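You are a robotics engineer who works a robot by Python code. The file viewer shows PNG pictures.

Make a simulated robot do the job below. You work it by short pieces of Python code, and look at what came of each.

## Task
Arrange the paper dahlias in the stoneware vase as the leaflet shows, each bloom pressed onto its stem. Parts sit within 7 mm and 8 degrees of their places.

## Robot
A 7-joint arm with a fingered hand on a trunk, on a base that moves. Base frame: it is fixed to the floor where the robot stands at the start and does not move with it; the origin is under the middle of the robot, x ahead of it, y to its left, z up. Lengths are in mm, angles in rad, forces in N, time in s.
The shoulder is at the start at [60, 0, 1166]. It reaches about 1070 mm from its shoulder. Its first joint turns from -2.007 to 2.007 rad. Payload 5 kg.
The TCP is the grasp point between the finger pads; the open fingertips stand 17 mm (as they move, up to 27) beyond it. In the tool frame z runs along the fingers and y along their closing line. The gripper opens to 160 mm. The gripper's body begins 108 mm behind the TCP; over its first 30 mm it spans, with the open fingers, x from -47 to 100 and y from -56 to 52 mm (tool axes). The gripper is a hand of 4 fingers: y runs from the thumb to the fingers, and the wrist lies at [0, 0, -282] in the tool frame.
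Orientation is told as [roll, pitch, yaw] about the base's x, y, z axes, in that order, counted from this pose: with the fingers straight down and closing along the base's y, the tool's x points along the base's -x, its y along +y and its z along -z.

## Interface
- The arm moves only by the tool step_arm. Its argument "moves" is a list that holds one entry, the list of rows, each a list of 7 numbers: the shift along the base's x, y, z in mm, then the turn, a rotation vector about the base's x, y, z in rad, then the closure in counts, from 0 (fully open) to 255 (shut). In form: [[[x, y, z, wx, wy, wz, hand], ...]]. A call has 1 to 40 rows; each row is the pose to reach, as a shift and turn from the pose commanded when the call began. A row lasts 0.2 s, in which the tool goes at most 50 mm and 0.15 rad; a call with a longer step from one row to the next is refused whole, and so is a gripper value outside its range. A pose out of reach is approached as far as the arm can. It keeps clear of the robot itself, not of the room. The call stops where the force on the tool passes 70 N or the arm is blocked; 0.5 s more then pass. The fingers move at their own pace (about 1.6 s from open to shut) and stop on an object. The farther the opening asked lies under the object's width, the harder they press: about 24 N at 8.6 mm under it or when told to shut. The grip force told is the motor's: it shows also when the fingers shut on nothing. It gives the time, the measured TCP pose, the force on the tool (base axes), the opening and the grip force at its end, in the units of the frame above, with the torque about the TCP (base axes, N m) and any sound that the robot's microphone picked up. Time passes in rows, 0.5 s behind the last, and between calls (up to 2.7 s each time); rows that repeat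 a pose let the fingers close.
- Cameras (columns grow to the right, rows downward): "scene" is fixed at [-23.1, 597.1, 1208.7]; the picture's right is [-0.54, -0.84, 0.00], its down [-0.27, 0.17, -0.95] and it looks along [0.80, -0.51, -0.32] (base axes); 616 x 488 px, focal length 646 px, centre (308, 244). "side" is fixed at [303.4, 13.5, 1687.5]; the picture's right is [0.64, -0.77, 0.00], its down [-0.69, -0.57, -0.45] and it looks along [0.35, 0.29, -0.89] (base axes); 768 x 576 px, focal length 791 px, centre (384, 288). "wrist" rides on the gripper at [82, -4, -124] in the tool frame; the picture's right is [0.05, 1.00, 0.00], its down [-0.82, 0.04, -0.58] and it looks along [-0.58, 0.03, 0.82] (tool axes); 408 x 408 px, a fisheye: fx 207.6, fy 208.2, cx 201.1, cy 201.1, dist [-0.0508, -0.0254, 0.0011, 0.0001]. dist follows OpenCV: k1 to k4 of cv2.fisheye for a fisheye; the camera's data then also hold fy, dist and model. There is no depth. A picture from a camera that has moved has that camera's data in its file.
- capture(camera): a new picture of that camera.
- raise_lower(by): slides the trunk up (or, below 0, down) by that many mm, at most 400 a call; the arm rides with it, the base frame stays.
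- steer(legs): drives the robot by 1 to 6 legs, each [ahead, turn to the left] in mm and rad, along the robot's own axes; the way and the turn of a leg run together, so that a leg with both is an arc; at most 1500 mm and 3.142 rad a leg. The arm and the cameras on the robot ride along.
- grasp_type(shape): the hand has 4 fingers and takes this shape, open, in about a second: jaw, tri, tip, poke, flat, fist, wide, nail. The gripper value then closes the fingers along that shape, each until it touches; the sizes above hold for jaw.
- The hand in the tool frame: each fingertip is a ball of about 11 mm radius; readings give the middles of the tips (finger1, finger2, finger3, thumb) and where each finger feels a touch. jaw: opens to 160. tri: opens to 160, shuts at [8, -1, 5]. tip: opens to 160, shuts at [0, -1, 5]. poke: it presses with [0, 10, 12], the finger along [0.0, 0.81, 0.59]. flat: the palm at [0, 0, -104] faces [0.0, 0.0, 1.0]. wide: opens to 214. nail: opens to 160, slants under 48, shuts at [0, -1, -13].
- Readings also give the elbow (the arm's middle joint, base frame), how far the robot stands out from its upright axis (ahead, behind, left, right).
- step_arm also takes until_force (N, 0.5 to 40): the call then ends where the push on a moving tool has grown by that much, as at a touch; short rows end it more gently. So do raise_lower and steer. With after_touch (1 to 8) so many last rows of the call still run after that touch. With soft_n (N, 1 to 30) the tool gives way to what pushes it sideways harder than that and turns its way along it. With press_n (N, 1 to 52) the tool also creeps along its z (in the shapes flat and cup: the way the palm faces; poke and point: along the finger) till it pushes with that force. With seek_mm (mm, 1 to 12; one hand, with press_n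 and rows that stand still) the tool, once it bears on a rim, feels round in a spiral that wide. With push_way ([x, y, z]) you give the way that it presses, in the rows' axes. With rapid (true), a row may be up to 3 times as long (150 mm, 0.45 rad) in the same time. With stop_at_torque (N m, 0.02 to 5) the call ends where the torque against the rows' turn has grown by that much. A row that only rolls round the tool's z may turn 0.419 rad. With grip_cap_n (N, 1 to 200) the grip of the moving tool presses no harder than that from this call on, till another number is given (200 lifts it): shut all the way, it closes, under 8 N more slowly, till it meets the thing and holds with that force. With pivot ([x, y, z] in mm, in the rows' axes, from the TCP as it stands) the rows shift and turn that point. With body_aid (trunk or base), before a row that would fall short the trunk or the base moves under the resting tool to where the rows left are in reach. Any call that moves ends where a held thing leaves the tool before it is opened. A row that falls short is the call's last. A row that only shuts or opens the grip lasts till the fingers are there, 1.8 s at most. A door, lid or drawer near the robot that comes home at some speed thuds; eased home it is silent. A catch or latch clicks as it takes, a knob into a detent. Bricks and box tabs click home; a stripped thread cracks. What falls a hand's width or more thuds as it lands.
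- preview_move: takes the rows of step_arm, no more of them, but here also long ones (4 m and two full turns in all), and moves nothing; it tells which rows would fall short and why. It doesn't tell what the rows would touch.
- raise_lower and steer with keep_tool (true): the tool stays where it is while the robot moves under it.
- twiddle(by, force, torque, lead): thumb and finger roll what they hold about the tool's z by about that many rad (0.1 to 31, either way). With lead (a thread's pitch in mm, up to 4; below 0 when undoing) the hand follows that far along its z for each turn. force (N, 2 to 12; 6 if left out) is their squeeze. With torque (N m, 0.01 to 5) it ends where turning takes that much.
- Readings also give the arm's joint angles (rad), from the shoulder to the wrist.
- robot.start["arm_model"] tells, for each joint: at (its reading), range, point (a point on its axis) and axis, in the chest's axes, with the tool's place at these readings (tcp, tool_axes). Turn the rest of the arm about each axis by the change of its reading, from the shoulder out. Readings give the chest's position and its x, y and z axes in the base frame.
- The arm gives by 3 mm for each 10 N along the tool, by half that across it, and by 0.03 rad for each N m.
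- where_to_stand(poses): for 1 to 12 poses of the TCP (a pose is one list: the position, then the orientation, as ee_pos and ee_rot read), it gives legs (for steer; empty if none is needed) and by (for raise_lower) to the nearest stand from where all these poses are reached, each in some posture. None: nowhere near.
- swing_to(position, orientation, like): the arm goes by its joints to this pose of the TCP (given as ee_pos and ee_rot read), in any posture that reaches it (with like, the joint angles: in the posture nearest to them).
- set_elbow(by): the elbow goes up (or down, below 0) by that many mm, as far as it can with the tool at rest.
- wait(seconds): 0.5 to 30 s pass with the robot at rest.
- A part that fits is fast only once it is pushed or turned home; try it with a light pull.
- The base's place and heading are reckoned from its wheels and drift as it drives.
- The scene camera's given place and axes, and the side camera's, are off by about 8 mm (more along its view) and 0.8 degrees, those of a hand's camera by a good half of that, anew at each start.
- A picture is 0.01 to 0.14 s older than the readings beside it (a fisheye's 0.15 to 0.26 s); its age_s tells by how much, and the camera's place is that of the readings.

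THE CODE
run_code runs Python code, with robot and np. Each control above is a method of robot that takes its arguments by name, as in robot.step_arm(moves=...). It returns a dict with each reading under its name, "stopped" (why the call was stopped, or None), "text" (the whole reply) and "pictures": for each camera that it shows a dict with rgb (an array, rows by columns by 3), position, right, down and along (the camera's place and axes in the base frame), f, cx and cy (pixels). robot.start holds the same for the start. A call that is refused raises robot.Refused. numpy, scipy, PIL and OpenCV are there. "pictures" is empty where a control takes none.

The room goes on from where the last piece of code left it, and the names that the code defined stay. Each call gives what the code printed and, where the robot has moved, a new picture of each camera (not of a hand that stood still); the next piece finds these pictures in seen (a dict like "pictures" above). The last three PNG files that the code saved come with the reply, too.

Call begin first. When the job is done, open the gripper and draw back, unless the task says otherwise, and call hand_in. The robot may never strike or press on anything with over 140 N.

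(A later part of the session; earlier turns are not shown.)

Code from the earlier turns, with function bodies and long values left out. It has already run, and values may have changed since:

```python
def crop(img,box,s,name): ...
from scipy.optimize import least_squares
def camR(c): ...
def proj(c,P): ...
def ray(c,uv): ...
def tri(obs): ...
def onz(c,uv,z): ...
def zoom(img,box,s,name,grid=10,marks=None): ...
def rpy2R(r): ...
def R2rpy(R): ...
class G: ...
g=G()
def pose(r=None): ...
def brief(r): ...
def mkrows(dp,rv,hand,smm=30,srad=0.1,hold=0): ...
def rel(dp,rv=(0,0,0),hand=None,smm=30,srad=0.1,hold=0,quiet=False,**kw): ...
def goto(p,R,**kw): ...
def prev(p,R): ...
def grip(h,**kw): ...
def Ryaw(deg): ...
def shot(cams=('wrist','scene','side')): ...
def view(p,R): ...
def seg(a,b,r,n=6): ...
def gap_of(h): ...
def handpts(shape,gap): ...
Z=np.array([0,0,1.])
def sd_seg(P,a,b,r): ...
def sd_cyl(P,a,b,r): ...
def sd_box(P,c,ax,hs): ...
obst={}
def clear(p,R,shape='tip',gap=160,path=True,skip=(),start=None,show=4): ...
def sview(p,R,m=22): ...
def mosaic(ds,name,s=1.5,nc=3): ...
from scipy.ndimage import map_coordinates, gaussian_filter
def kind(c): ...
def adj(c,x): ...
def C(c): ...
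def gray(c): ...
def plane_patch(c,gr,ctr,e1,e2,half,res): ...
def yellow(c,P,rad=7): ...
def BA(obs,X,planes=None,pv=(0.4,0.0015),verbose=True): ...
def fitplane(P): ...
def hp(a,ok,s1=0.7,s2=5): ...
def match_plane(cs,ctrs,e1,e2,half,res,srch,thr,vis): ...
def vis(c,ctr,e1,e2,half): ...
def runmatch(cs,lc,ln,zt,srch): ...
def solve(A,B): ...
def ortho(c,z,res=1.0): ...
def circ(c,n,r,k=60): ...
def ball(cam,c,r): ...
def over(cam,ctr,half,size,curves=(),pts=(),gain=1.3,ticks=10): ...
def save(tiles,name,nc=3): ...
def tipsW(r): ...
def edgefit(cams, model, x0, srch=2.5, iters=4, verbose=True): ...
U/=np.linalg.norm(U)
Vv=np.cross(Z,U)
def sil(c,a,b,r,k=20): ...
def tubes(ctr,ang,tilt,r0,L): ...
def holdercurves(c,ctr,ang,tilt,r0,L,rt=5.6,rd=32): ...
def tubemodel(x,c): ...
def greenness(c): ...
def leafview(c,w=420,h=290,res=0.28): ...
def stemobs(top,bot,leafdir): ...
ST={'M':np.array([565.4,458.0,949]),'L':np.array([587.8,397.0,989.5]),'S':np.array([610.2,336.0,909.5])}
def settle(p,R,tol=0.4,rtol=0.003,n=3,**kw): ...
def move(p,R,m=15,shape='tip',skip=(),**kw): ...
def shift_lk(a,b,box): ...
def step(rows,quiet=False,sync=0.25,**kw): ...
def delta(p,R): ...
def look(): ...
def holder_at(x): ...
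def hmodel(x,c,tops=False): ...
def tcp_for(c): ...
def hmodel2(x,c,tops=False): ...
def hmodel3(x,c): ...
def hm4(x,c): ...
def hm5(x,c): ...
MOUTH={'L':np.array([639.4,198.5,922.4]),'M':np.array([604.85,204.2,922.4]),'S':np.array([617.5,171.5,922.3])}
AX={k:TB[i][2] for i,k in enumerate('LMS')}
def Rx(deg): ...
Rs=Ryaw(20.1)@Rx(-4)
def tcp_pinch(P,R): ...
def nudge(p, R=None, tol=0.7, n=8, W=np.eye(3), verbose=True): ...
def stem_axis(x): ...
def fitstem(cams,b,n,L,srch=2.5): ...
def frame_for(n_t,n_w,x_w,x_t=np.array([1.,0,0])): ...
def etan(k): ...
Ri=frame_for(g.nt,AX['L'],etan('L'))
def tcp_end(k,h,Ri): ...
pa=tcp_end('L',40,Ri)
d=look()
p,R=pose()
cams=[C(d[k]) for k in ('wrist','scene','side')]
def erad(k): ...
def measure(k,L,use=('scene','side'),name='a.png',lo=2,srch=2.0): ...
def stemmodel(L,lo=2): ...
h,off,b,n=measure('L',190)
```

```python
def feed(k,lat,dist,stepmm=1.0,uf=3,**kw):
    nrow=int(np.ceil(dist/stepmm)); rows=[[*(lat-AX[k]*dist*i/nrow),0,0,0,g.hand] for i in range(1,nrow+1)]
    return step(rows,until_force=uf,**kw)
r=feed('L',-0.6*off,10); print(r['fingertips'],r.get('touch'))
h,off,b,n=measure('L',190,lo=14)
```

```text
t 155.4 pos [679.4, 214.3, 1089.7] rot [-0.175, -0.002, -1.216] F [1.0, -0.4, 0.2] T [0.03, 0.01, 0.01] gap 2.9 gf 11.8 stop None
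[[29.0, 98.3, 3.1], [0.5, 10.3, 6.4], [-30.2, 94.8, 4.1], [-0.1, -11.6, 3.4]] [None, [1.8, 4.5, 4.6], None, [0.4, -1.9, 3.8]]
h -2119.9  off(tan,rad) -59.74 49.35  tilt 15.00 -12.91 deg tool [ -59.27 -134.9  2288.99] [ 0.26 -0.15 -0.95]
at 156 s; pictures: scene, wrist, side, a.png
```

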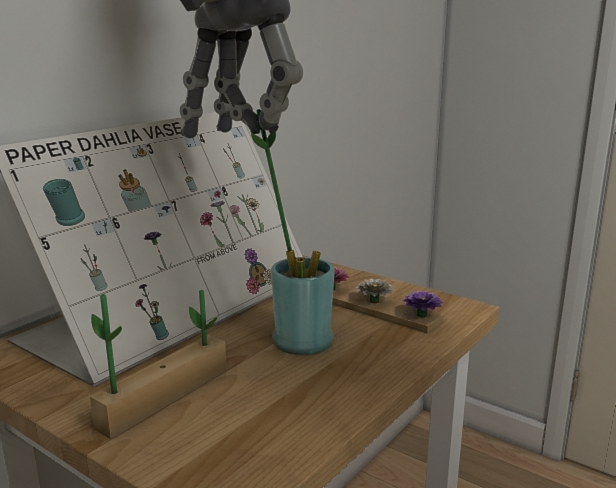

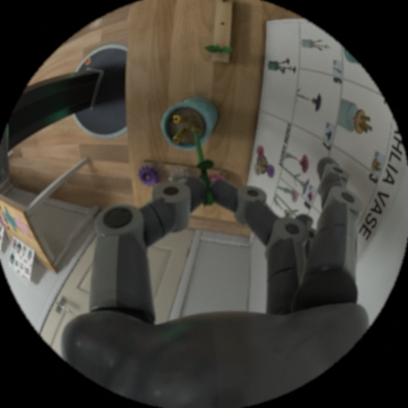

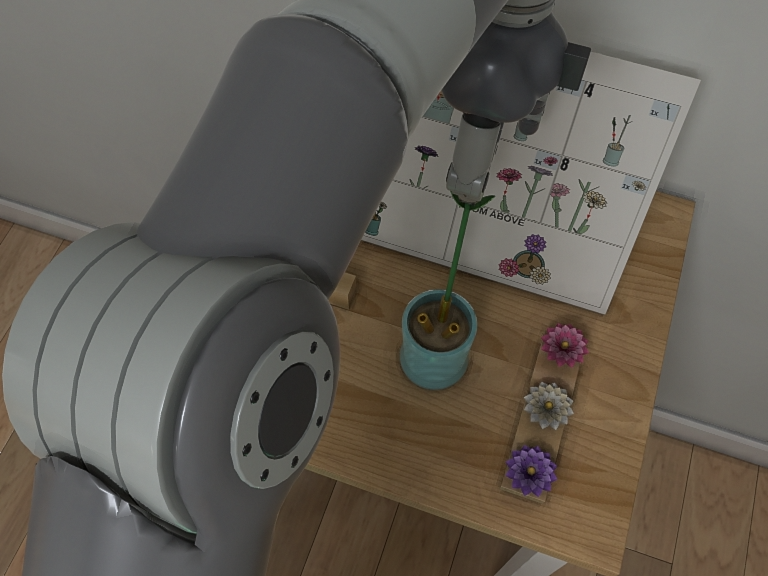

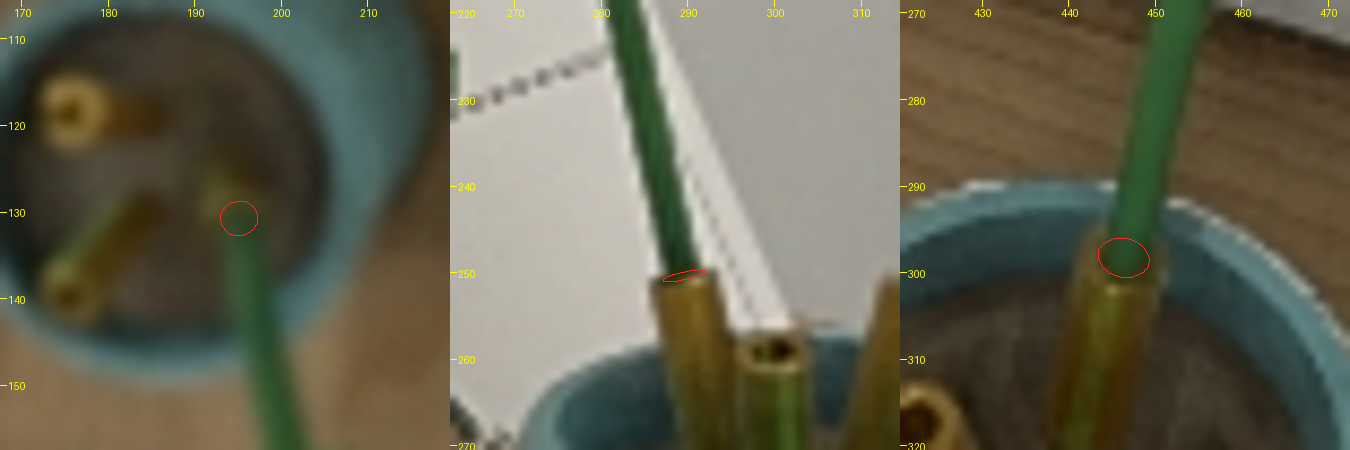

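```python
def measure(k,L,use=('scene','side'),name='a.png',lo=2,srch=2.0):
    d=look(); p,R=pose(); cams={q:C(d[q]) for q in ('wrist','scene','side')}
    b,n=p+R@g.bt,R@g.nt; hh=(b-MOUTH[k])@AX[k]
    if hh<1.0:
        lo=max(3,6-hh); b0=b.copy(); m0=stemmodel(L,lo); ex=lambda y:[*(b0+y[0]*etan(k)+y[1]*erad(k)),y[2],y[3]]
        y=edgefit([cams[q] for q in use],lambda y,c:m0(ex(y),c),[0.01,0.01,n[0]/n[2],n[1]/n[2]],srch=srch,iters=6,verbose=False); x=ex(y)
    else:
        x=edgefit([cams[q] for q in use],stemmodel(L,lo),[*b,n[0]/n[2],n[1]/n[2]],srch=srch,iters=6,verbose=False)
    b,n=stem_axis(x)
    h=(b-MOUTH[k])@AX[k]; off=b-MOUTH[k]-h*AX[k]
    print('h %.1f  off(tan,rad) %.2f %.2f  tilt %.2f %.2f deg'%(h,off@etan(k),off@erad(k),np.degrees(n@etan(k)),np.degrees(n@erad(k))),'tool',R.T@(b-p),R.T@n)
    if name: save([over(c,MOUTH[k]+Z*8,26,450,stemmodel(L)(x,c)+[circ(MOUTH[k],AX[k],3.2)],[b]) for c in cams.values()],name)
    return h,off,b,n
g.bt=np.array([0.4,-13.3,177.8])
r=feed('L',np.zeros(3),36,uf=4); print(r['text'])
h,off,b,n=measure('L',190); brief(g.last)
```

```text
t 162.4 pos [674.1, 211.1, 1063.7] rot [-0.175, -0.002, -1.216] F [-0.5, 0.4, 0.4] T [-0.02, 0.0, -0.01] gap 3.2 gf 11.9 stop stopped in row 29: the force on the tool changed by as much as was asked; the commanded pose now lies on the row's line, as far along as the tool got
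time_s: 162.4
ee_pos: [674.1, 211.1, 1063.7]
ee_rot: [-0.175, -0.002, -1.216]
force: [-0.5, 0.4, 0.4]
torque: [-0.02, 0.0, -0.01]
finger_gap: 3.2
grasp_force: 11.9
shape: tip
fingertips: [[29.0, 98.3, 3.1], [0.5, 10.3, 6.4], [-30.2, 94.8, 4.1], [-0.2, -12.9, 2.9]]
touch: [-, [0.9, 4.4, 4.4], -, [-0.3, -2.3, 4.0]]
joint angles: [-0.534, 0.843, -0.403, 1.021, -0.295, 1.815, -0.738]
elbow: [335.6, 144.6, 1398.5]
joints allow a turn about the tool's z of: [4.887, -2.443]
trunk travel left (down, up): [-777.0, 213.0]
robot x, y, heading: [2.4, 1.8, -0.001]
stands out: [788.0, 302.0, 345.0, 345.0]
chest position: [0.6, 0.4, 1169.4]
chest axes: [[1.0, 0.0, 0.0], [0.0, 1.0, -0.0001], [0.0, 0.0001, 1.0]]
stopped in row 29: the force on the tool changed by as much as was asked; the commanded pose now lies on the row's line, as far along as the tool got
h -32.7  off(tan,rad) -0.29 -0.02  tilt -0.01 0.14 deg tool [ -0.79 -13.68 177.77] [-0.    0.08 -1.  ]
t 163.0 pos [673.0, 211.8, 1063.4] rot [-0.175, -0.002, -1.216] F [0.3, -0.1, 1.1] T [0.0, 0.01, -0.01] gap 3.2 gf 11.7 stop None
at 163 s; pictures: scene, wrist, side, a.png
```

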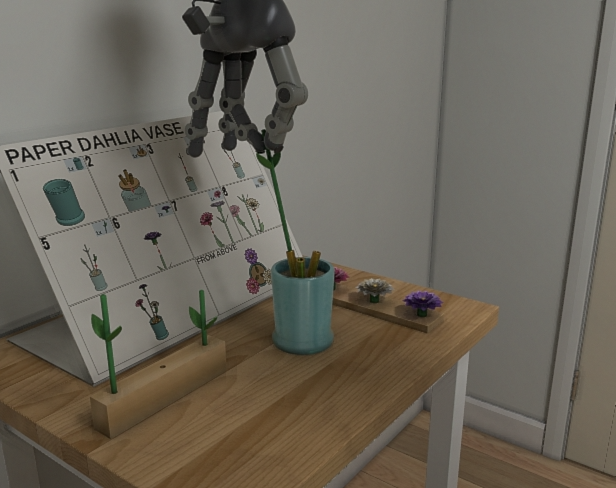

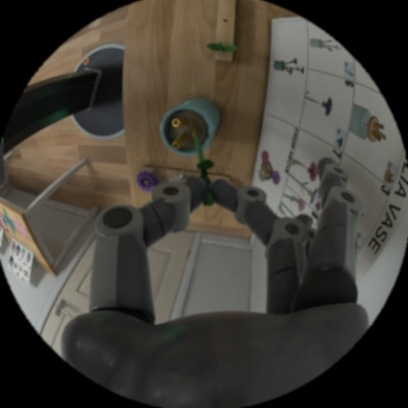

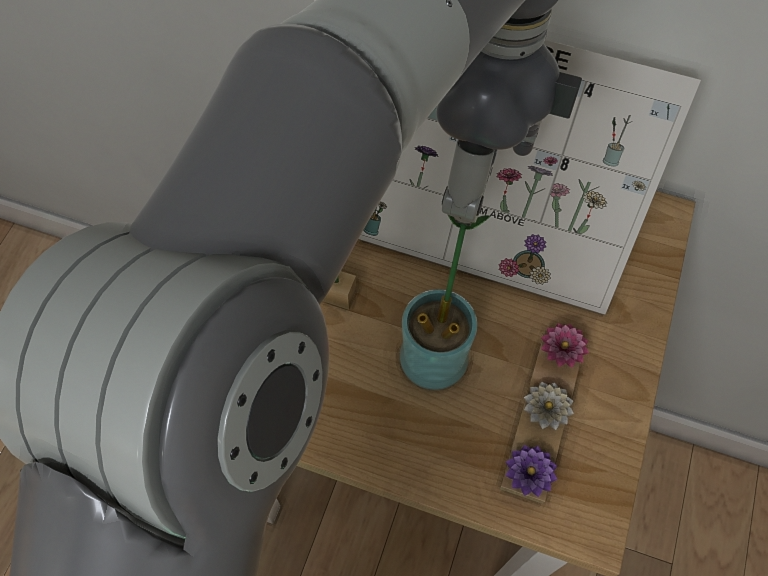

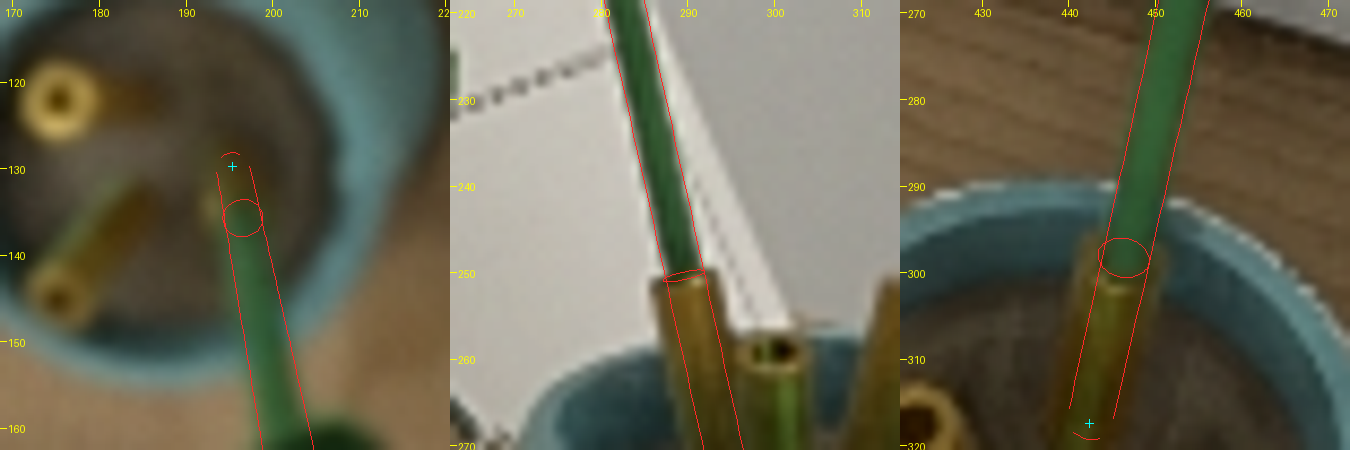

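```python
r=feed('L',np.zeros(3),6,stepmm=0.5,uf=7); print(r['fingertips'],r.get('touch'),r.get('sound'))
h,off,b,n=measure('L',190,name=None); brief(g.last)
step([[0,0,0,0,0,0,215]]*4)
rel(AX['L']*45,smm=8,hold=1)
d=look()
cams=[C(d[k]) for k in ('wrist','scene','side')]
topL=MOUTH['L']+AX['L']*(188-33)
save([over(c,topL-Z*10,36,450,sil(c,MOUTH['L'],topL,3),[topL]) for c in cams],'a.png')
```

```text
t 165.4 pos [672.5, 211.5, 1063.0] rot [-0.175, -0.002, -1.216] F [0.8, 0.5, 2.3] T [0.0, -0.04, 0.02] gap 3.8 gf 12.3 stop stopped in row 9: the force on the tool changed by as much as was asked; the commanded pose now lies on the row's line, as far along as the tool got
[[29.0, 98.3, 3.1], [0.2, 11.5, 5.1], [-30.2, 94.8, 4.1], [-0.2, -12.9, 2.9]] [None, [1.2, 4.2, 5.6], None, [0.0, -1.6, 4.3]] None
h -33.2  off(tan,rad) -0.28 -0.30  tilt -0.03 0.09 deg tool [ -0.74 -13.63 177.77] [-0.    0.08 -1.  ]
t 166.0 pos [672.6, 211.6, 1063.0] rot [-0.175, -0.002, -1.216] F [0.0, 1.4, 2.8] T [0.0, 0.02, 0.04] gap 3.8 gf 12.0 stop None
t 168.0 pos [672.6, 210.2, 1063.4] rot [-0.175, -0.002, -1.216] F [0.1, 0.2, 1.0] T [-0.02, -0.01, -0.04] gap 26.3 gf 0.2 stop None
t 169.6 pos [684.8, 215.1, 1106.2] rot [-0.175, -0.002, -1.216] F [0.1, -0.1, -0.5] T [-0.01, -0.01, 0.05] gap 26.3 gf 0.1 stop None
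at 170 s; pictures: scene, wrist, side, a.png
```

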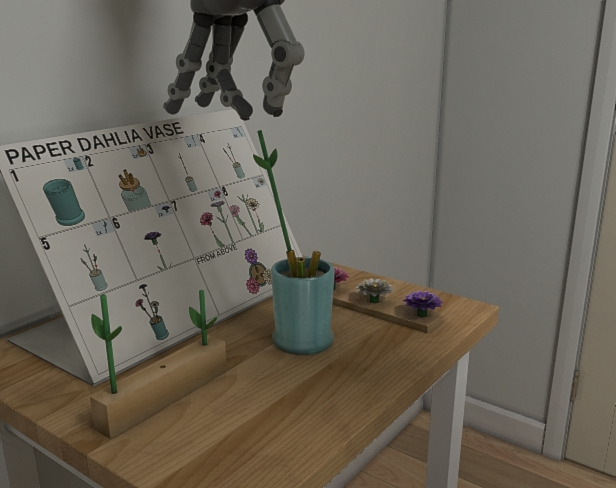

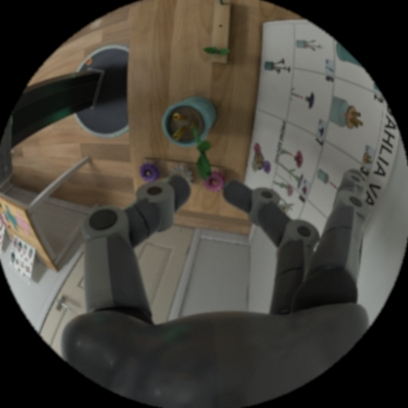

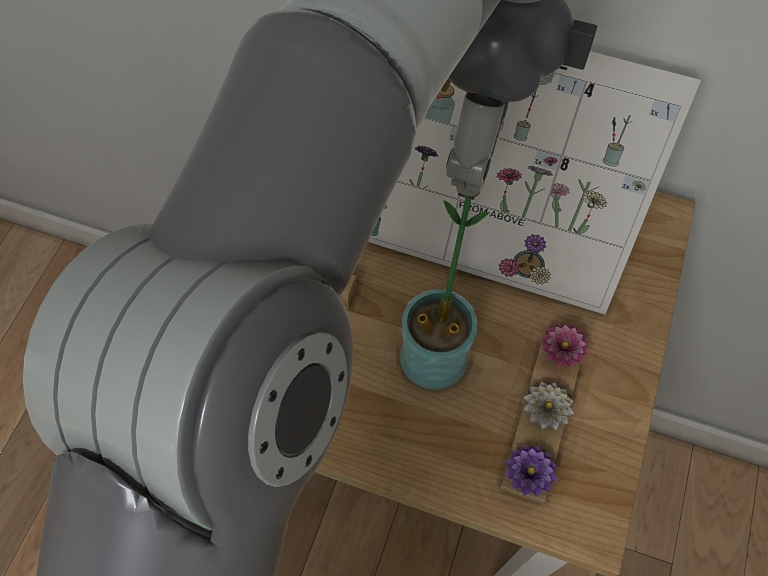

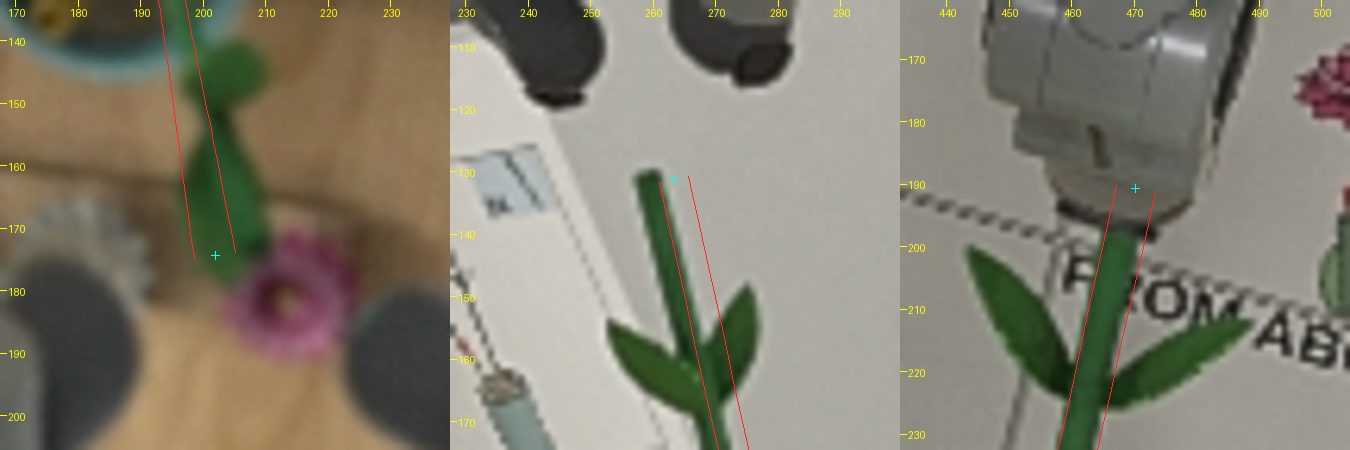

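```python
topL=topL+erad('L')*4
obst['stemL']=stemobs(topL,MOUTH['L'],etan('L'))
def pick_stem(k,Rs,depth=15):
    pL=tcp_pinch(ST[k]-Z*depth,Rs)
    move(pL+Z*45,Rs,hand=205,hold=1)
    move(pL,Rs,smm=8,hold=2,skip=('stem'+k,),m=8)
    nudge(pL,tol=0.6,W=np.array([U,0.4*Vv,0.2*Z]))
    step([[0,0,0,0,0,0,232]]*2,quiet=True)
    r=step([[0,0,0,0,0,0,255]]*4,grip_cap_n=12); print(r['fingertips'],r.get('touch'))
    d=look()
    cams=[C(d[q]) for q in ('wrist','scene','side')]
    save([over(c,ST[k]-Z*15,40,450,sil(c,ST[k],ST[k]-Z*70,3)) for c in cams],'a.png')
    return pose()[0]
p,R=pose()
move((640,300,1130),Ryaw(-69))
move((570,430,1100),Rs)
pM=pick_stem('M',Rs)
```

```text
clear [('stemL', (24.3, 'f0', 0.0)), ('leaflet', (73.2, 'idle-30', 0.0)), ('tubes', (171.2, 'thumb', 0.0))]
t 171.6 pos [641.7, 299.8, 1132.0] rot [0.003, 0.002, -1.201] F [-0.2, -0.3, 0.1] T [0.0, 0.01, 0.03] gap 26.3 gf 0.2 stop None
clear [('stemL', (97.4, 'f0', 0.0)), ('leaflet', (106.9, 'idle-30', 0.12)), ('stemM', (135.3, 'f0', 1.0))]
t 175.3 pos [570.7, 430.0, 1099.6] rot [0.073, 0.004, 0.358] F [0.1, -0.7, -0.2] T [0.09, 0.03, 0.01] gap 26.3 gf 0.0 stop None
clear [('stemM', (27.4, 'thumb', 1.0)), ('stemS', (109.8, 'thumb', 1.0)), ('rack', (128.1, 'thumb', 1.0))]
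t 176.7 pos [565.3, 456.7, 984.8] rot [0.069, 0.001, 0.355] F [-0.2, 0.0, 0.8] T [0.0, 0.01, -0.02] gap 32.7 gf 0.1 stop None
clear [('rack', (83.1, 'thumb', 1.0)), ('stemS', (87.6, 'thumb', 1.0)), ('table', (121.1, 'thumb', 1.0))]
t 178.6 pos [566.3, 458.6, 937.8] rot [0.071, 0.001, 0.355] F [-0.5, 0.2, 0.4] T [0.03, 0.01, 0.01] gap 32.7 gf 0.1 stop None
  nudge [-0.78 -0.93  1.19] cmd [-0.43 -0.51  0.65] -> [-0.18  1.07 -0.21]
t 179.1 pos [565.7, 456.6, 939.2] rot [0.071, 0.001, 0.355] F [-0.9, -0.8, -0.6] T [0.0, 0.01, 0.0] gap 32.7 gf 0.0 stop None
t 182.9 pos [565.7, 456.7, 939.1] rot [0.071, 0.001, 0.355] F [-0.2, 0.2, 0.4] T [0.06, 0.0, -0.02] gap 4.2 gf 12.2 stop None
[[30.0, 99.9, 3.0], [-0.3, 9.2, 5.3], [-29.8, 100.7, 2.2], [0.9, -13.8, 3.4]] [None, [0.4, 3.0, 4.8], None, [0.2, -4.2, 4.1]]
at 184 s; pictures: scene, wrist, side, a.png
```

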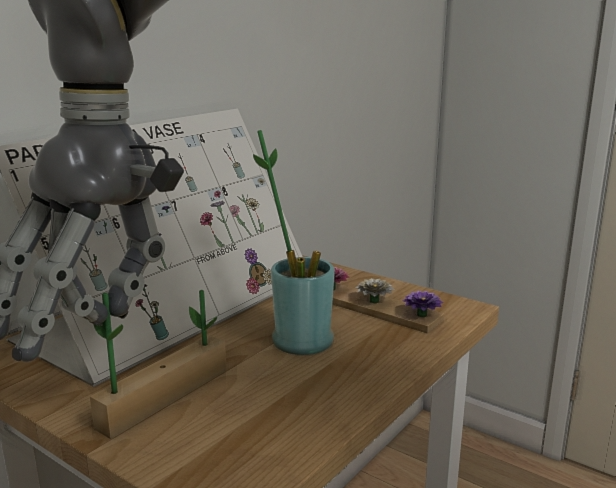

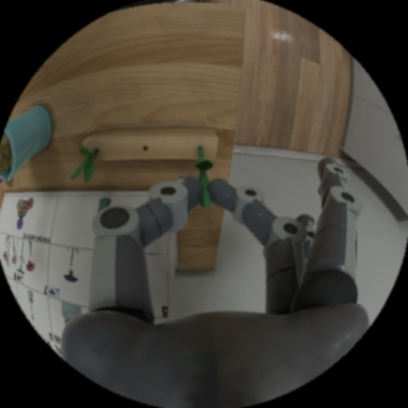

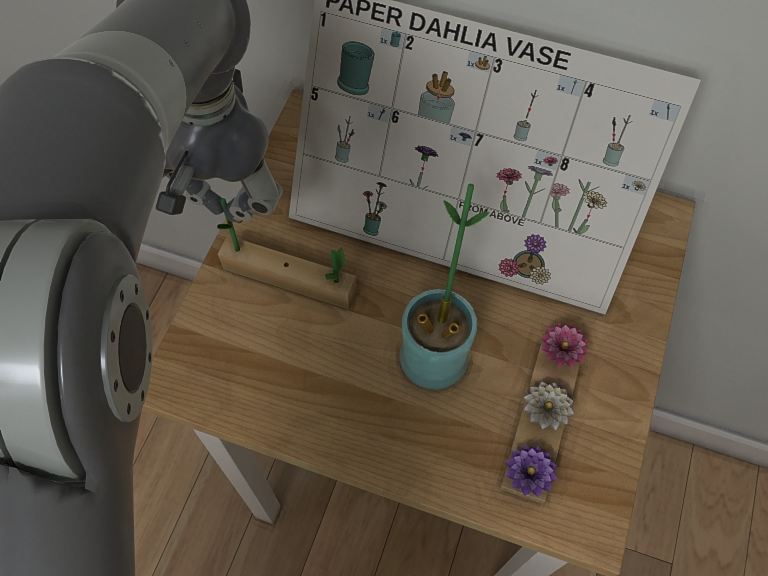

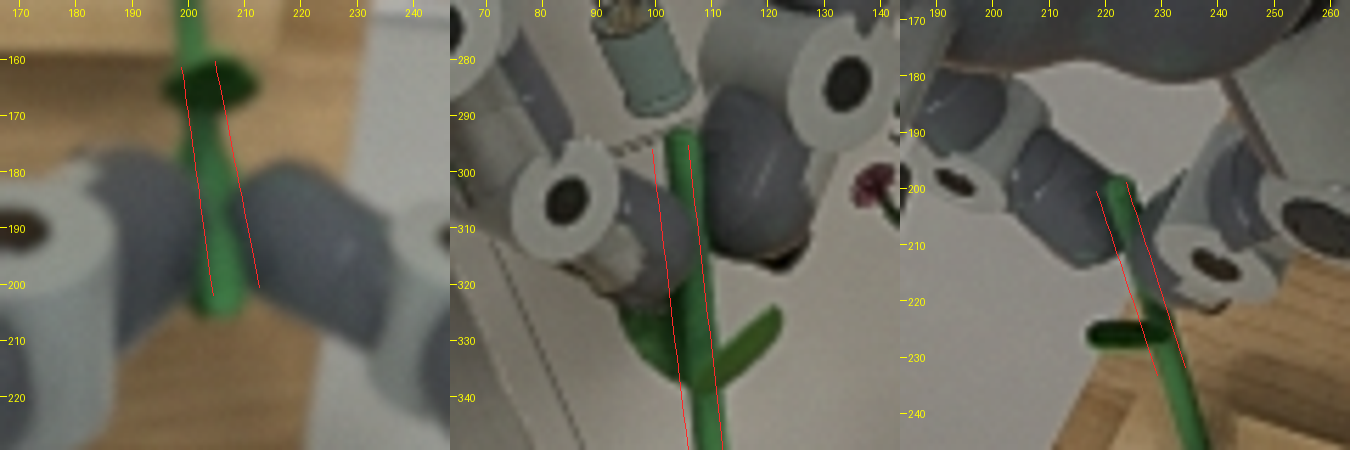

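```python
def pull_measure(k,L,p_g,use=(1,2)):
    r=rel([0,0,54],smm=4,until_force=8,hold=2); print(r['fingertips'],r.get('touch'))
    if r['stopped']: raise Exception(r['text'])
    d=look(); p,R=pose(); cams=[C(d[q]) for q in ('wrist','scene','side')]
    b0=ST[k]-Z*(L-1)+(p-p_g)
    b,n=fitstem([cams[i] for i in use],b0,Z,L,srch=4); b,n=fitstem([cams[i] for i in use],b,n,L,srch=1.5)
    g.bt=R.T@(b-p); g.nt=R.T@n; print('tool',g.bt,g.nt)
    save([over(c,b+n*25,45,450,stemmodel(L)([*b,n[0]/n[2],n[1]/n[2]],c),[b]) for c in cams],'a.png')
    obst.pop('stem'+k,None)
pull_measure('M',148,pM)
```

```text
t 186.9 pos [563.6, 459.2, 992.0] rot [0.069, 0.001, 0.355] F [0.3, 0.3, 0.1] T [-0.02, 0.02, 0.01] gap 4.1 gf 12.1 stop None
[[30.0, 99.9, 3.0], [-0.3, 9.2, 5.3], [-29.5, 94.0, 4.0], [0.9, -13.8, 3.4]] [None, [0.2, 1.9, 4.9], None, [0.3, -3.8, 3.8]]
fit [567.76 460.78 849.51  -0.     0.01] mad 0.03 172
fit [567.78 460.82 849.56  -0.     0.01] mad 0.02 166
tool [ -4.59  -9.85 142.  ] [ 0.    0.08 -1.  ]
at 188 s; pictures: scene, wrist, side, a.png
```

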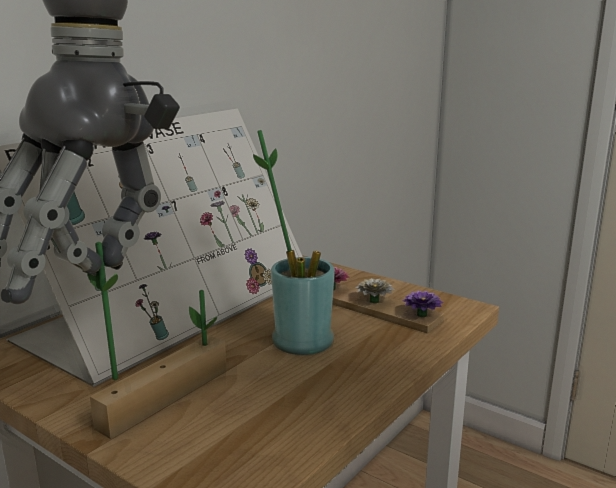

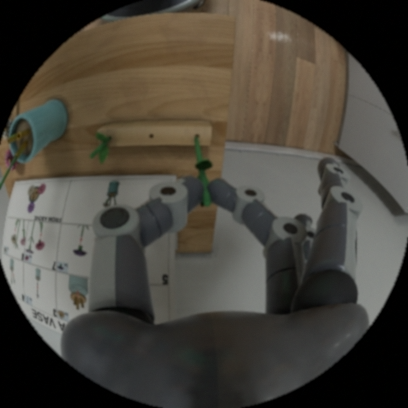

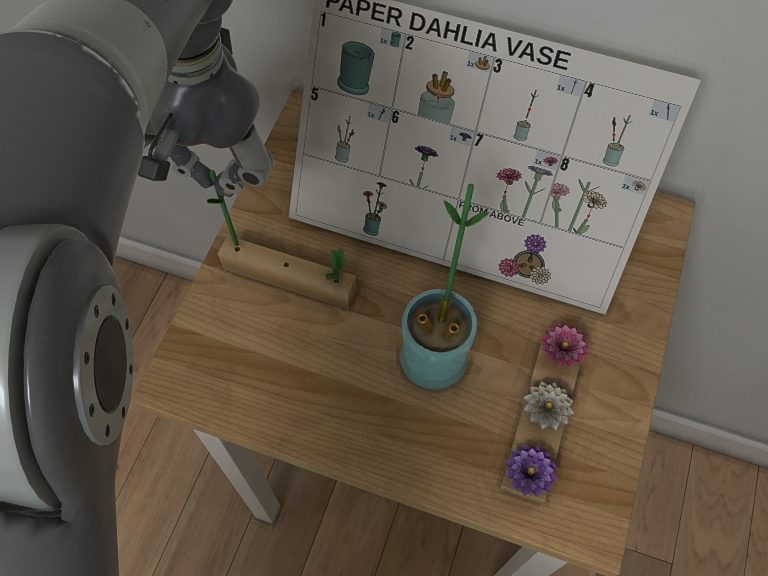

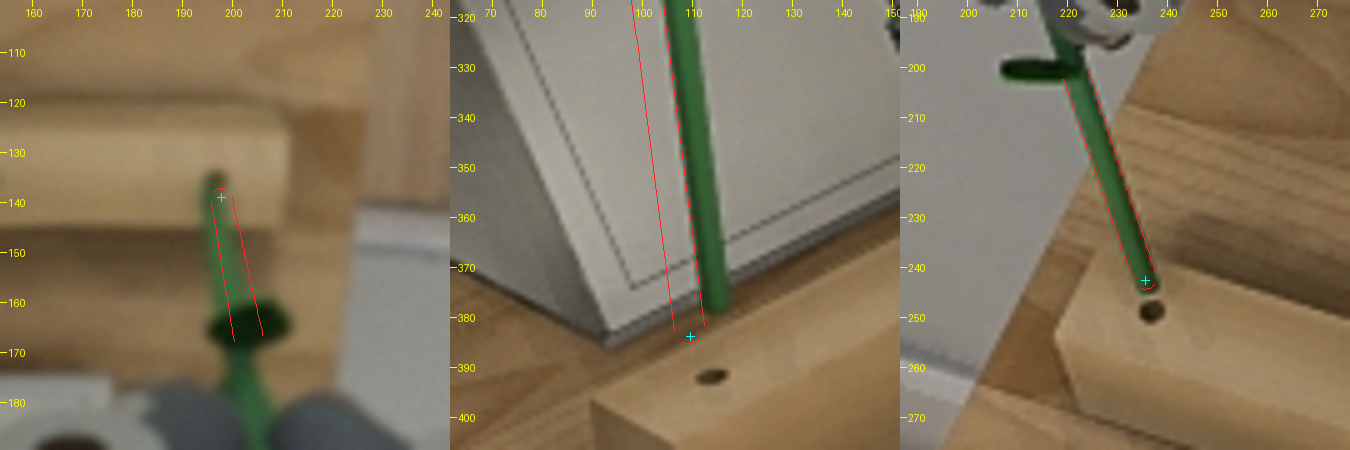

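```python
def gness(c):
    im=c['rgb'].astype(float); return np.minimum(im[...,1]-im[...,0],im[...,1]-im[...,2])/(im[...,1]+15)
def centerfit(cams,b,n,L,lo=8,srch=9,hi=None):
    b=np.array(b,float);n=np.array(n,float); e1=np.cross(n,[0.3,1,0]);e1/=np.linalg.norm(e1);e2=np.cross(n,e1); s_=np.linspace(lo,hi or L-58,30); data=[]
    for c in cams:
        gn=gness(c); uv=proj(c,b+s_[:,None]*n); t=np.gradient(uv,axis=0); nn=np.stack([t[:,1],-t[:,0]],1); nn/=np.linalg.norm(nn,axis=1)[:,None]
        s=np.arange(-srch,srch+.01,0.25); Q=uv[:,None]+s[None,:,None]*nn[:,None]; v=map_coordinates(gn,[Q[...,1],Q[...,0]],order=1)
        w=np.clip((v-0.1)/0.1,0,1); ok=(w.sum(1)*0.25>1.5)&(w.sum(1)*0.25<10); ctr=(w*s).sum(1)/np.maximum(w.sum(1),1e-6)
        data.append((c,ok,uv+ctr[:,None]*nn,nn))
    def ax(y): 
        m=n+y[2]*e1/100+y[3]*e2/100; return b+y[0]*e1+y[1]*e2,m/np.linalg.norm(m)
    def f(y):
        bb,m=ax(y); return np.concatenate([((proj(c,bb+s_[:,None]*m)-q)*nn).sum(1)[ok] for c,ok,q,nn in data]+[y*0.05])
    s=least_squares(f,np.zeros(4),loss='soft_l1',f_scale=0.3); print('centre',[int(d_[1].sum()) for d_ in data],np.median(np.abs(s.fun)).round(2))
    return ax(s.x)
def remeasure(k,L,b0,n0,use=(1,2)):
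    d=g.shots[-1]; p,R=pose(); cams=[C(d[q]) for q in ('wrist','scene','side')]
    b,n=centerfit([cams[i] for i in use],b0,n0,L); b,n=fitstem([cams[i] for i in use],b,n,L,srch=1.5)
    g.bt=R.T@(b-p); g.nt=R.T@n; print('tool',g.bt,g.nt)
    save([over(c,b+n*25,45,450,stemmodel(L)([*b,n[0]/n[2],n[1]/n[2]],c),[b]) for c in cams],'a.png')
remeasure('M',148,np.array([565,458,855.]),Z)
```

```text
centre [30, 30] 0.03
fit [564.8  455.66 855.65  -0.     0.01] mad 0.01 216
tool [  0.01 -13.22 135.66] [ 0.    0.08 -1.  ]
at 188 s; pictures: a.png
```

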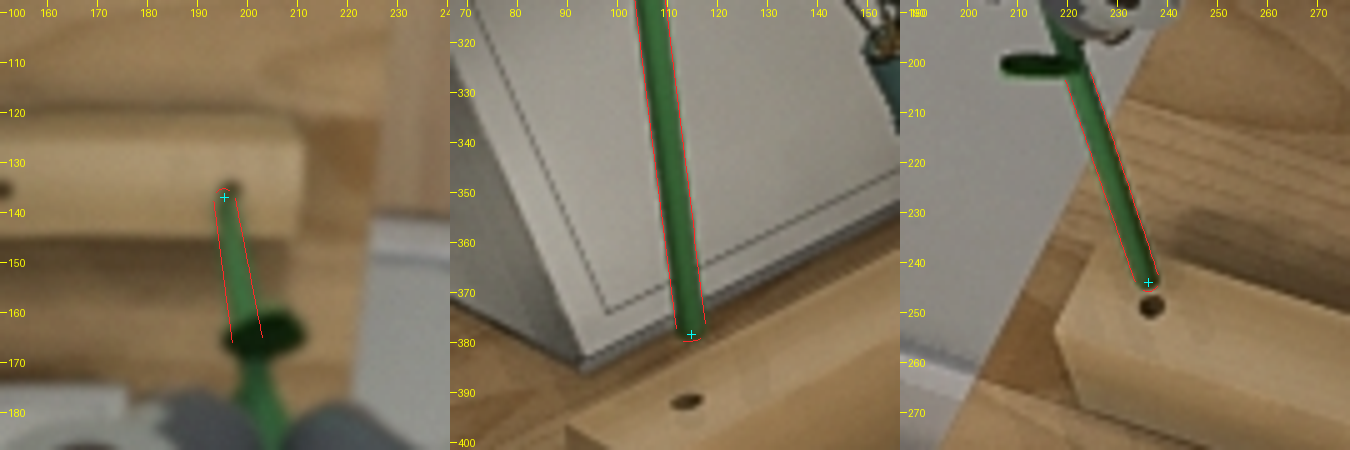

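```python
k='M'; Ri=frame_for(g.nt,AX[k],etan(k)); print(np.degrees(R2rpy(Ri)))
p,R=pose()
move(p+Z*100,R,smm=20)
pa=tcp_end(k,35,Ri); prev(pa,Ri)
move(pa,Ri,smm=15,srad=0.08)
move(tcp_end(k,12,Ri),Ri,smm=8,hold=2)
print(g.last['joint angles'],g.last['elbow'])
d=look(); p,R=pose()
cams=[C(d[q]) for q in ('wrist','scene','side')]
b,n=p+R@g.bt,R@g.nt
save([over(c,MOUTH[k]+Z*10,30,450,stemmodel(148)([*b,n[0]/n[2],n[1]/n[2]],c)+[circ(MOUTH[k],AX[k],3.2)],[b]) for c in cams],'a.png')
```

```text
[-10.2    0.05  50.65]
clear [('stemS', (129.5, 'thumb', 0.0)), ('rack', (137.1, 'thumb', 0.0)), ('leaflet', (153.3, 'thumb', 0.0))]
t 189.0 pos [564.5, 460.9, 1092.8] rot [0.071, 0.001, 0.355] F [-0.5, 0.2, 0.4] T [-0.02, 0.02, -0.01] gap 4.1 gf 11.9 stop None
every row is in reach
fingertips at the last pose, as now bent (base frame): [[475.0, 271.0, 1067.0], [563.0, 238.0, 1080.0], [518.0, 314.0, 1067.0], [581.0, 223.0, 1087.0]]
clear [('stemL', (78.3, 'thumb', 1.0)), ('tubes', (151.8, 'f0', 1.0)), ('vase', (166.8, 'f0', 1.0))]
t 192.7 pos [570.3, 231.5, 1085.8] rot [-0.177, 0.001, 0.884] F [0.6, 0.3, 0.6] T [0.02, -0.04, 0.0] gap 3.0 gf 11.8 stop None
clear [('stemL', (66.5, 'thumb', 1.0)), ('tubes', (128.8, 'f0', 1.0)), ('vase', (143.9, 'f0', 1.0))]
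t 193.8 pos [573.7, 228.8, 1065.1] rot [-0.177, 0.003, 0.881] F [0.0, -0.8, -0.2] T [-0.02, -0.01, 0.01] gap 3.0 gf 11.8 stop None
[-0.517, 0.391, -0.019, 1.717, -0.503, 1.145, -2.162] [221.1, 93.5, 1510.2]
at 194 s; pictures: scene, wrist, side, a.png
```

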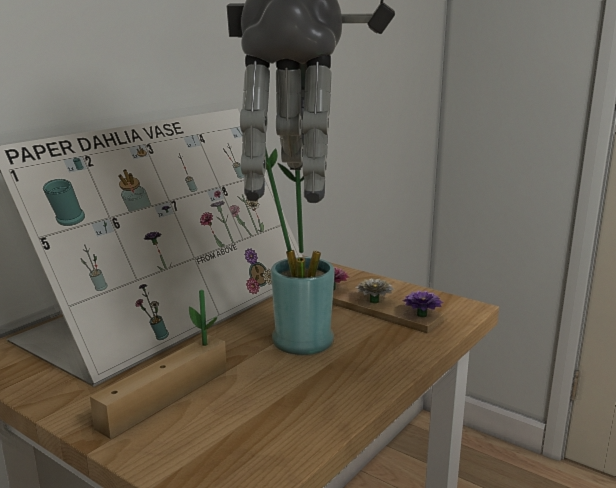

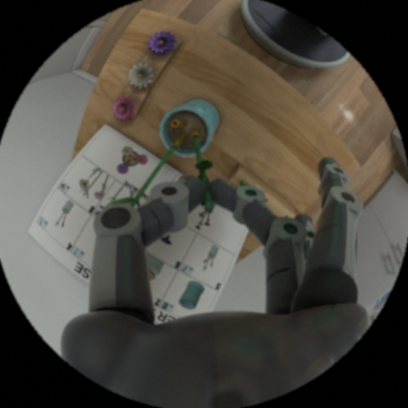

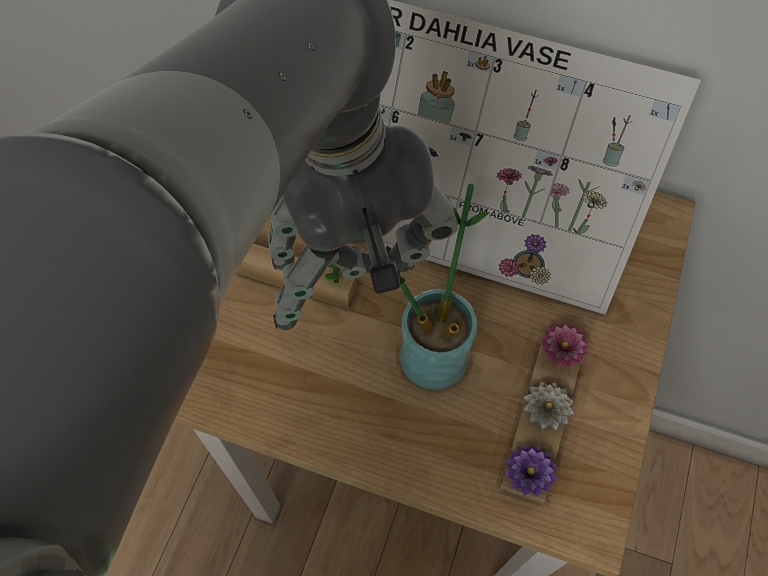

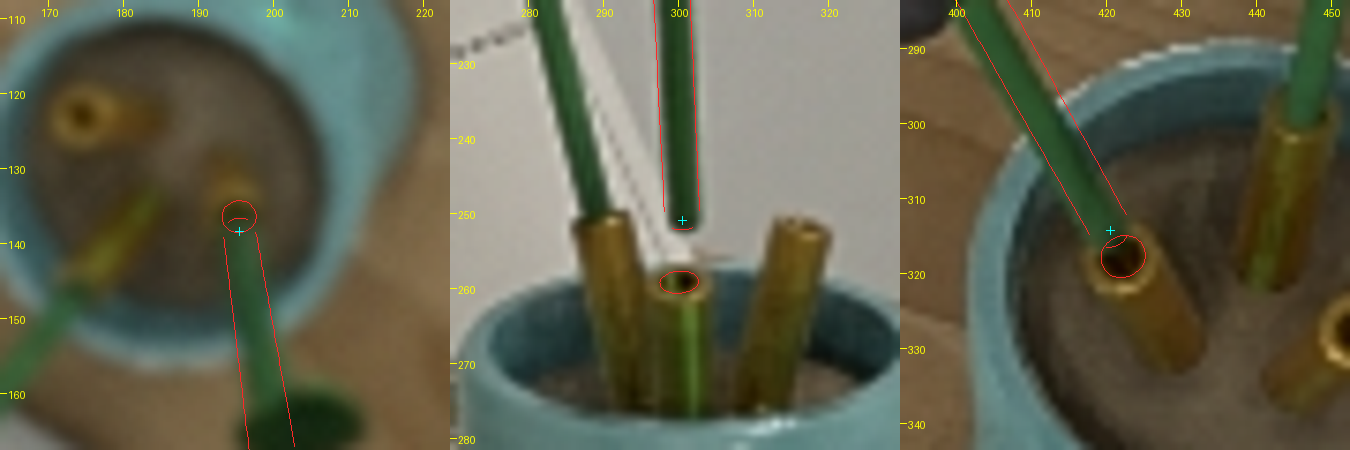

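```python
h,off,b,n=measure('M',148)
rel(-off-AX['M']*(h-3.5),smm=4,hold=1)
h,off,b,n=measure('M',148)
```

```text
h 11.9  off(tan,rad) 1.33 0.11  tilt 0.02 0.44 deg tool [  0.41 -12.57 135.81] [ 0.    0.08 -1.  ]
t 195.9 pos [577.2, 228.5, 1057.3] rot [-0.179, 0.002, 0.882] F [0.5, 0.0, 0.1] T [-0.03, 0.01, -0.01] gap 3.0 gf 11.5 stop None
h 0.2  off(tan,rad) -0.70 0.65  tilt 0.08 0.47 deg tool [  0.26 -11.94 139.18] [ 0.    0.08 -1.  ]
at 197 s; pictures: scene, wrist, side, a.png
```

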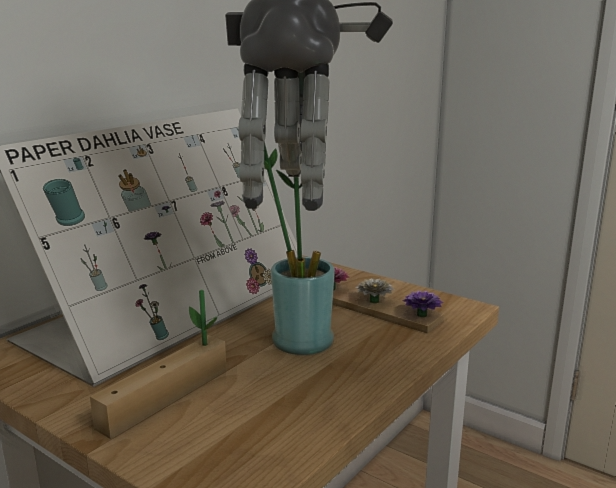

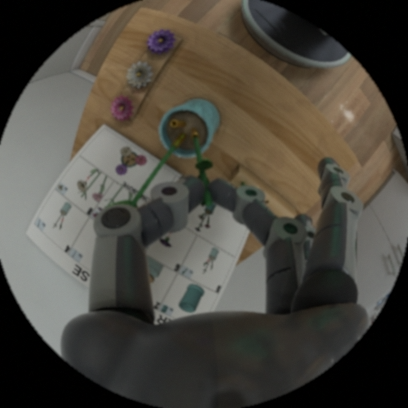

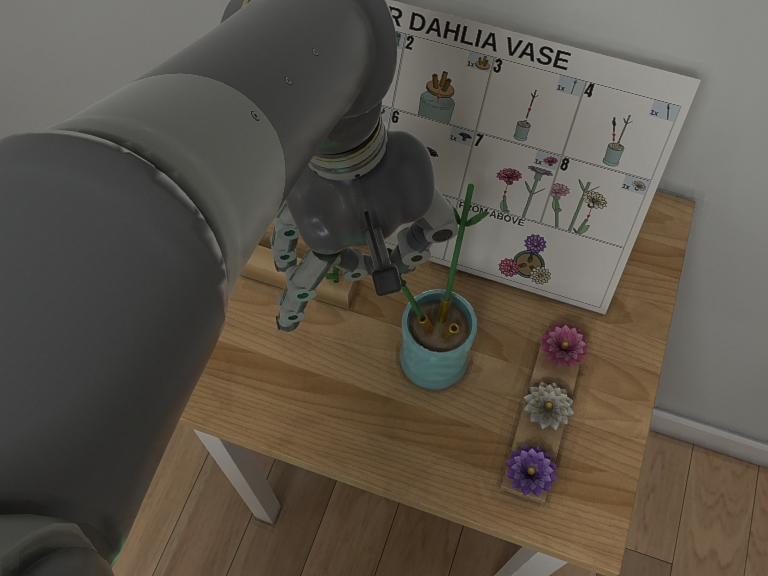

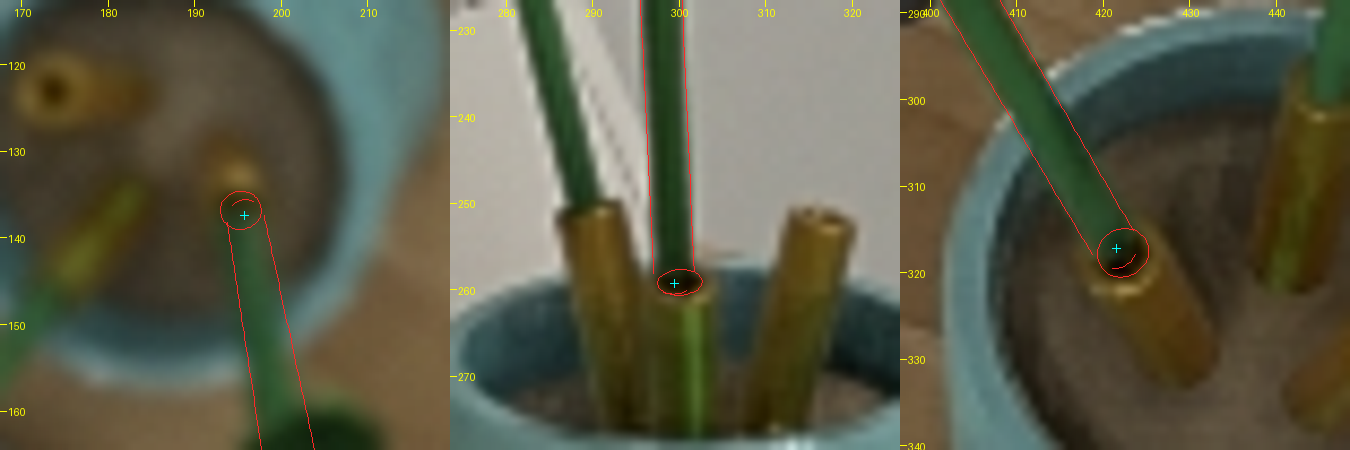

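```python
r=feed('M',-0.6*off,11); print(r['fingertips'],r.get('touch'))
h,off,b,n=measure('M',148)
```

```text
t 199.0 pos [579.1, 226.2, 1048.4] rot [-0.179, 0.0, 0.882] F [0.2, 0.9, 0.7] T [0.0, 0.0, 0.02] gap 2.7 gf 12.3 stop None
[[30.0, 99.9, 3.0], [-0.3, 9.2, 5.3], [-29.5, 94.0, 4.0], [0.4, -12.6, 2.5]] [None, [0.6, 3.3, 5.3], None, [0.3, -3.6, 4.7]]
h -6.0  off(tan,rad) 0.11 0.05  tilt -0.15 0.34 deg tool [  0.83 -11.51 135.8 ] [-0.    0.08 -1.  ]
at 200 s; pictures: scene, wrist, side, a.png
```

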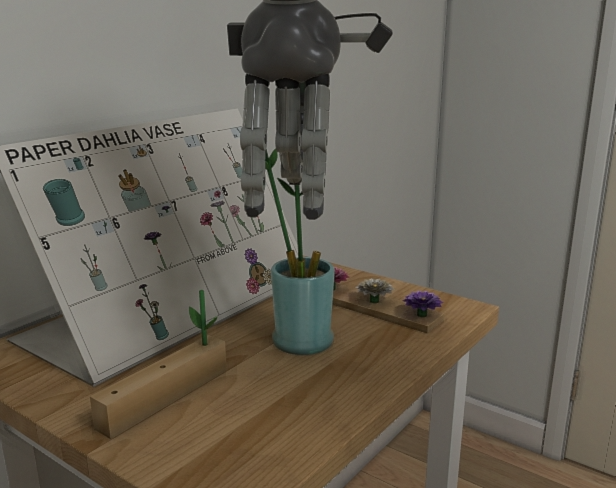

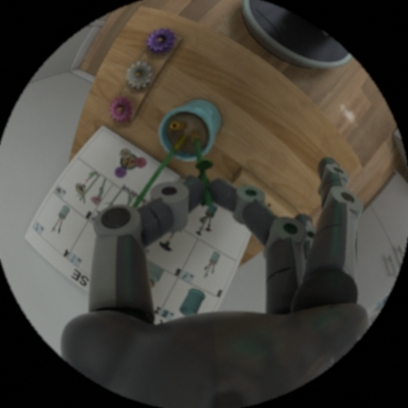

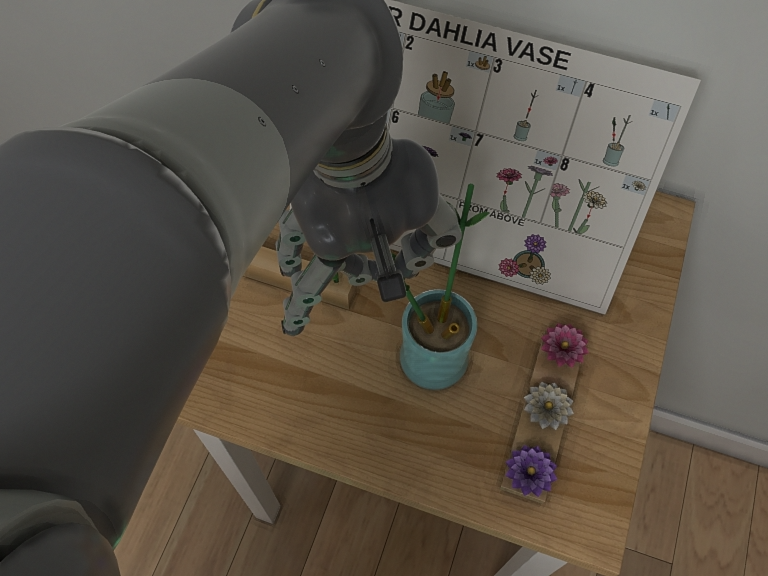

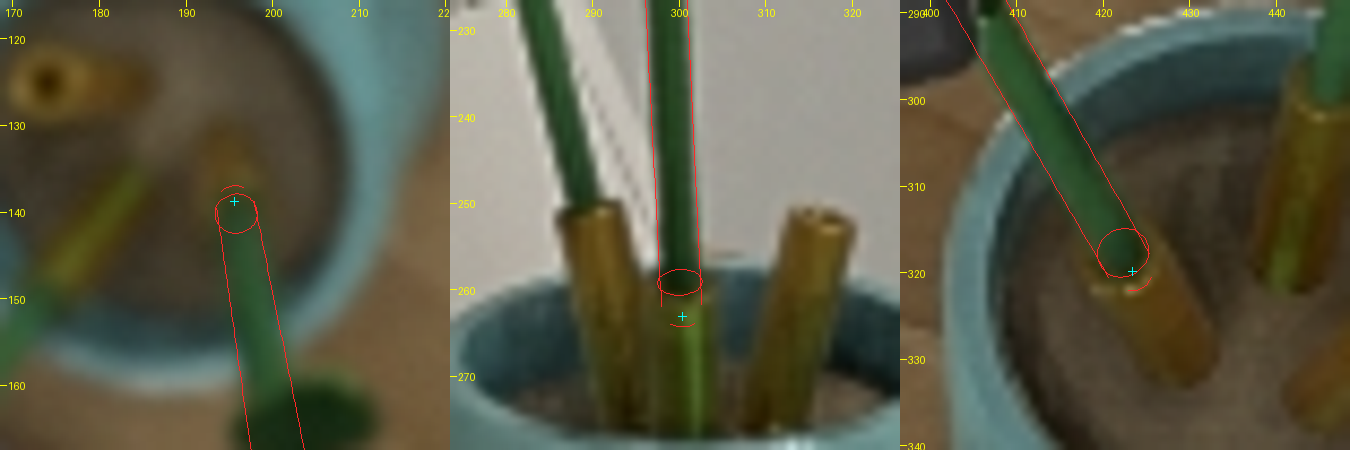

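```python
r=feed('M',np.zeros(3),33,uf=5); print(r['fingertips'],r.get('touch'))
h,off,b,n=measure('M',148); brief(g.last)
```

```text
t 205.7 pos [582.7, 222.6, 1024.1] rot [-0.179, 0.0, 0.882] F [0.9, 0.7, 1.8] T [0.01, 0.0, -0.01] gap 2.7 gf 12.1 stop stopped in row 28: the force on the tool changed by as much as was asked; the commanded pose now lies on the row's line, as far along as the tool got
[[30.0, 99.9, 3.0], [-0.3, 9.2, 5.3], [-29.5, 94.0, 4.0], [0.4, -12.6, 2.5]] [None, [-0.5, 3.3, 5.3], None, [-0.5, -3.8, 3.8]]
h -30.6  off(tan,rad) -0.00 0.05  tilt -0.25 0.65 deg tool [ -0.16 -12.52 135.72] [-0.    0.09 -1.  ]
t 206.3 pos [582.7, 222.6, 1024.1] rot [-0.179, 0.002, 0.882] F [-0.6, -0.3, 1.3] T [-0.02, 0.03, 0.0] gap 2.7 gf 12.1 stop None
at 206 s; pictures: scene, wrist, side, a.png
```

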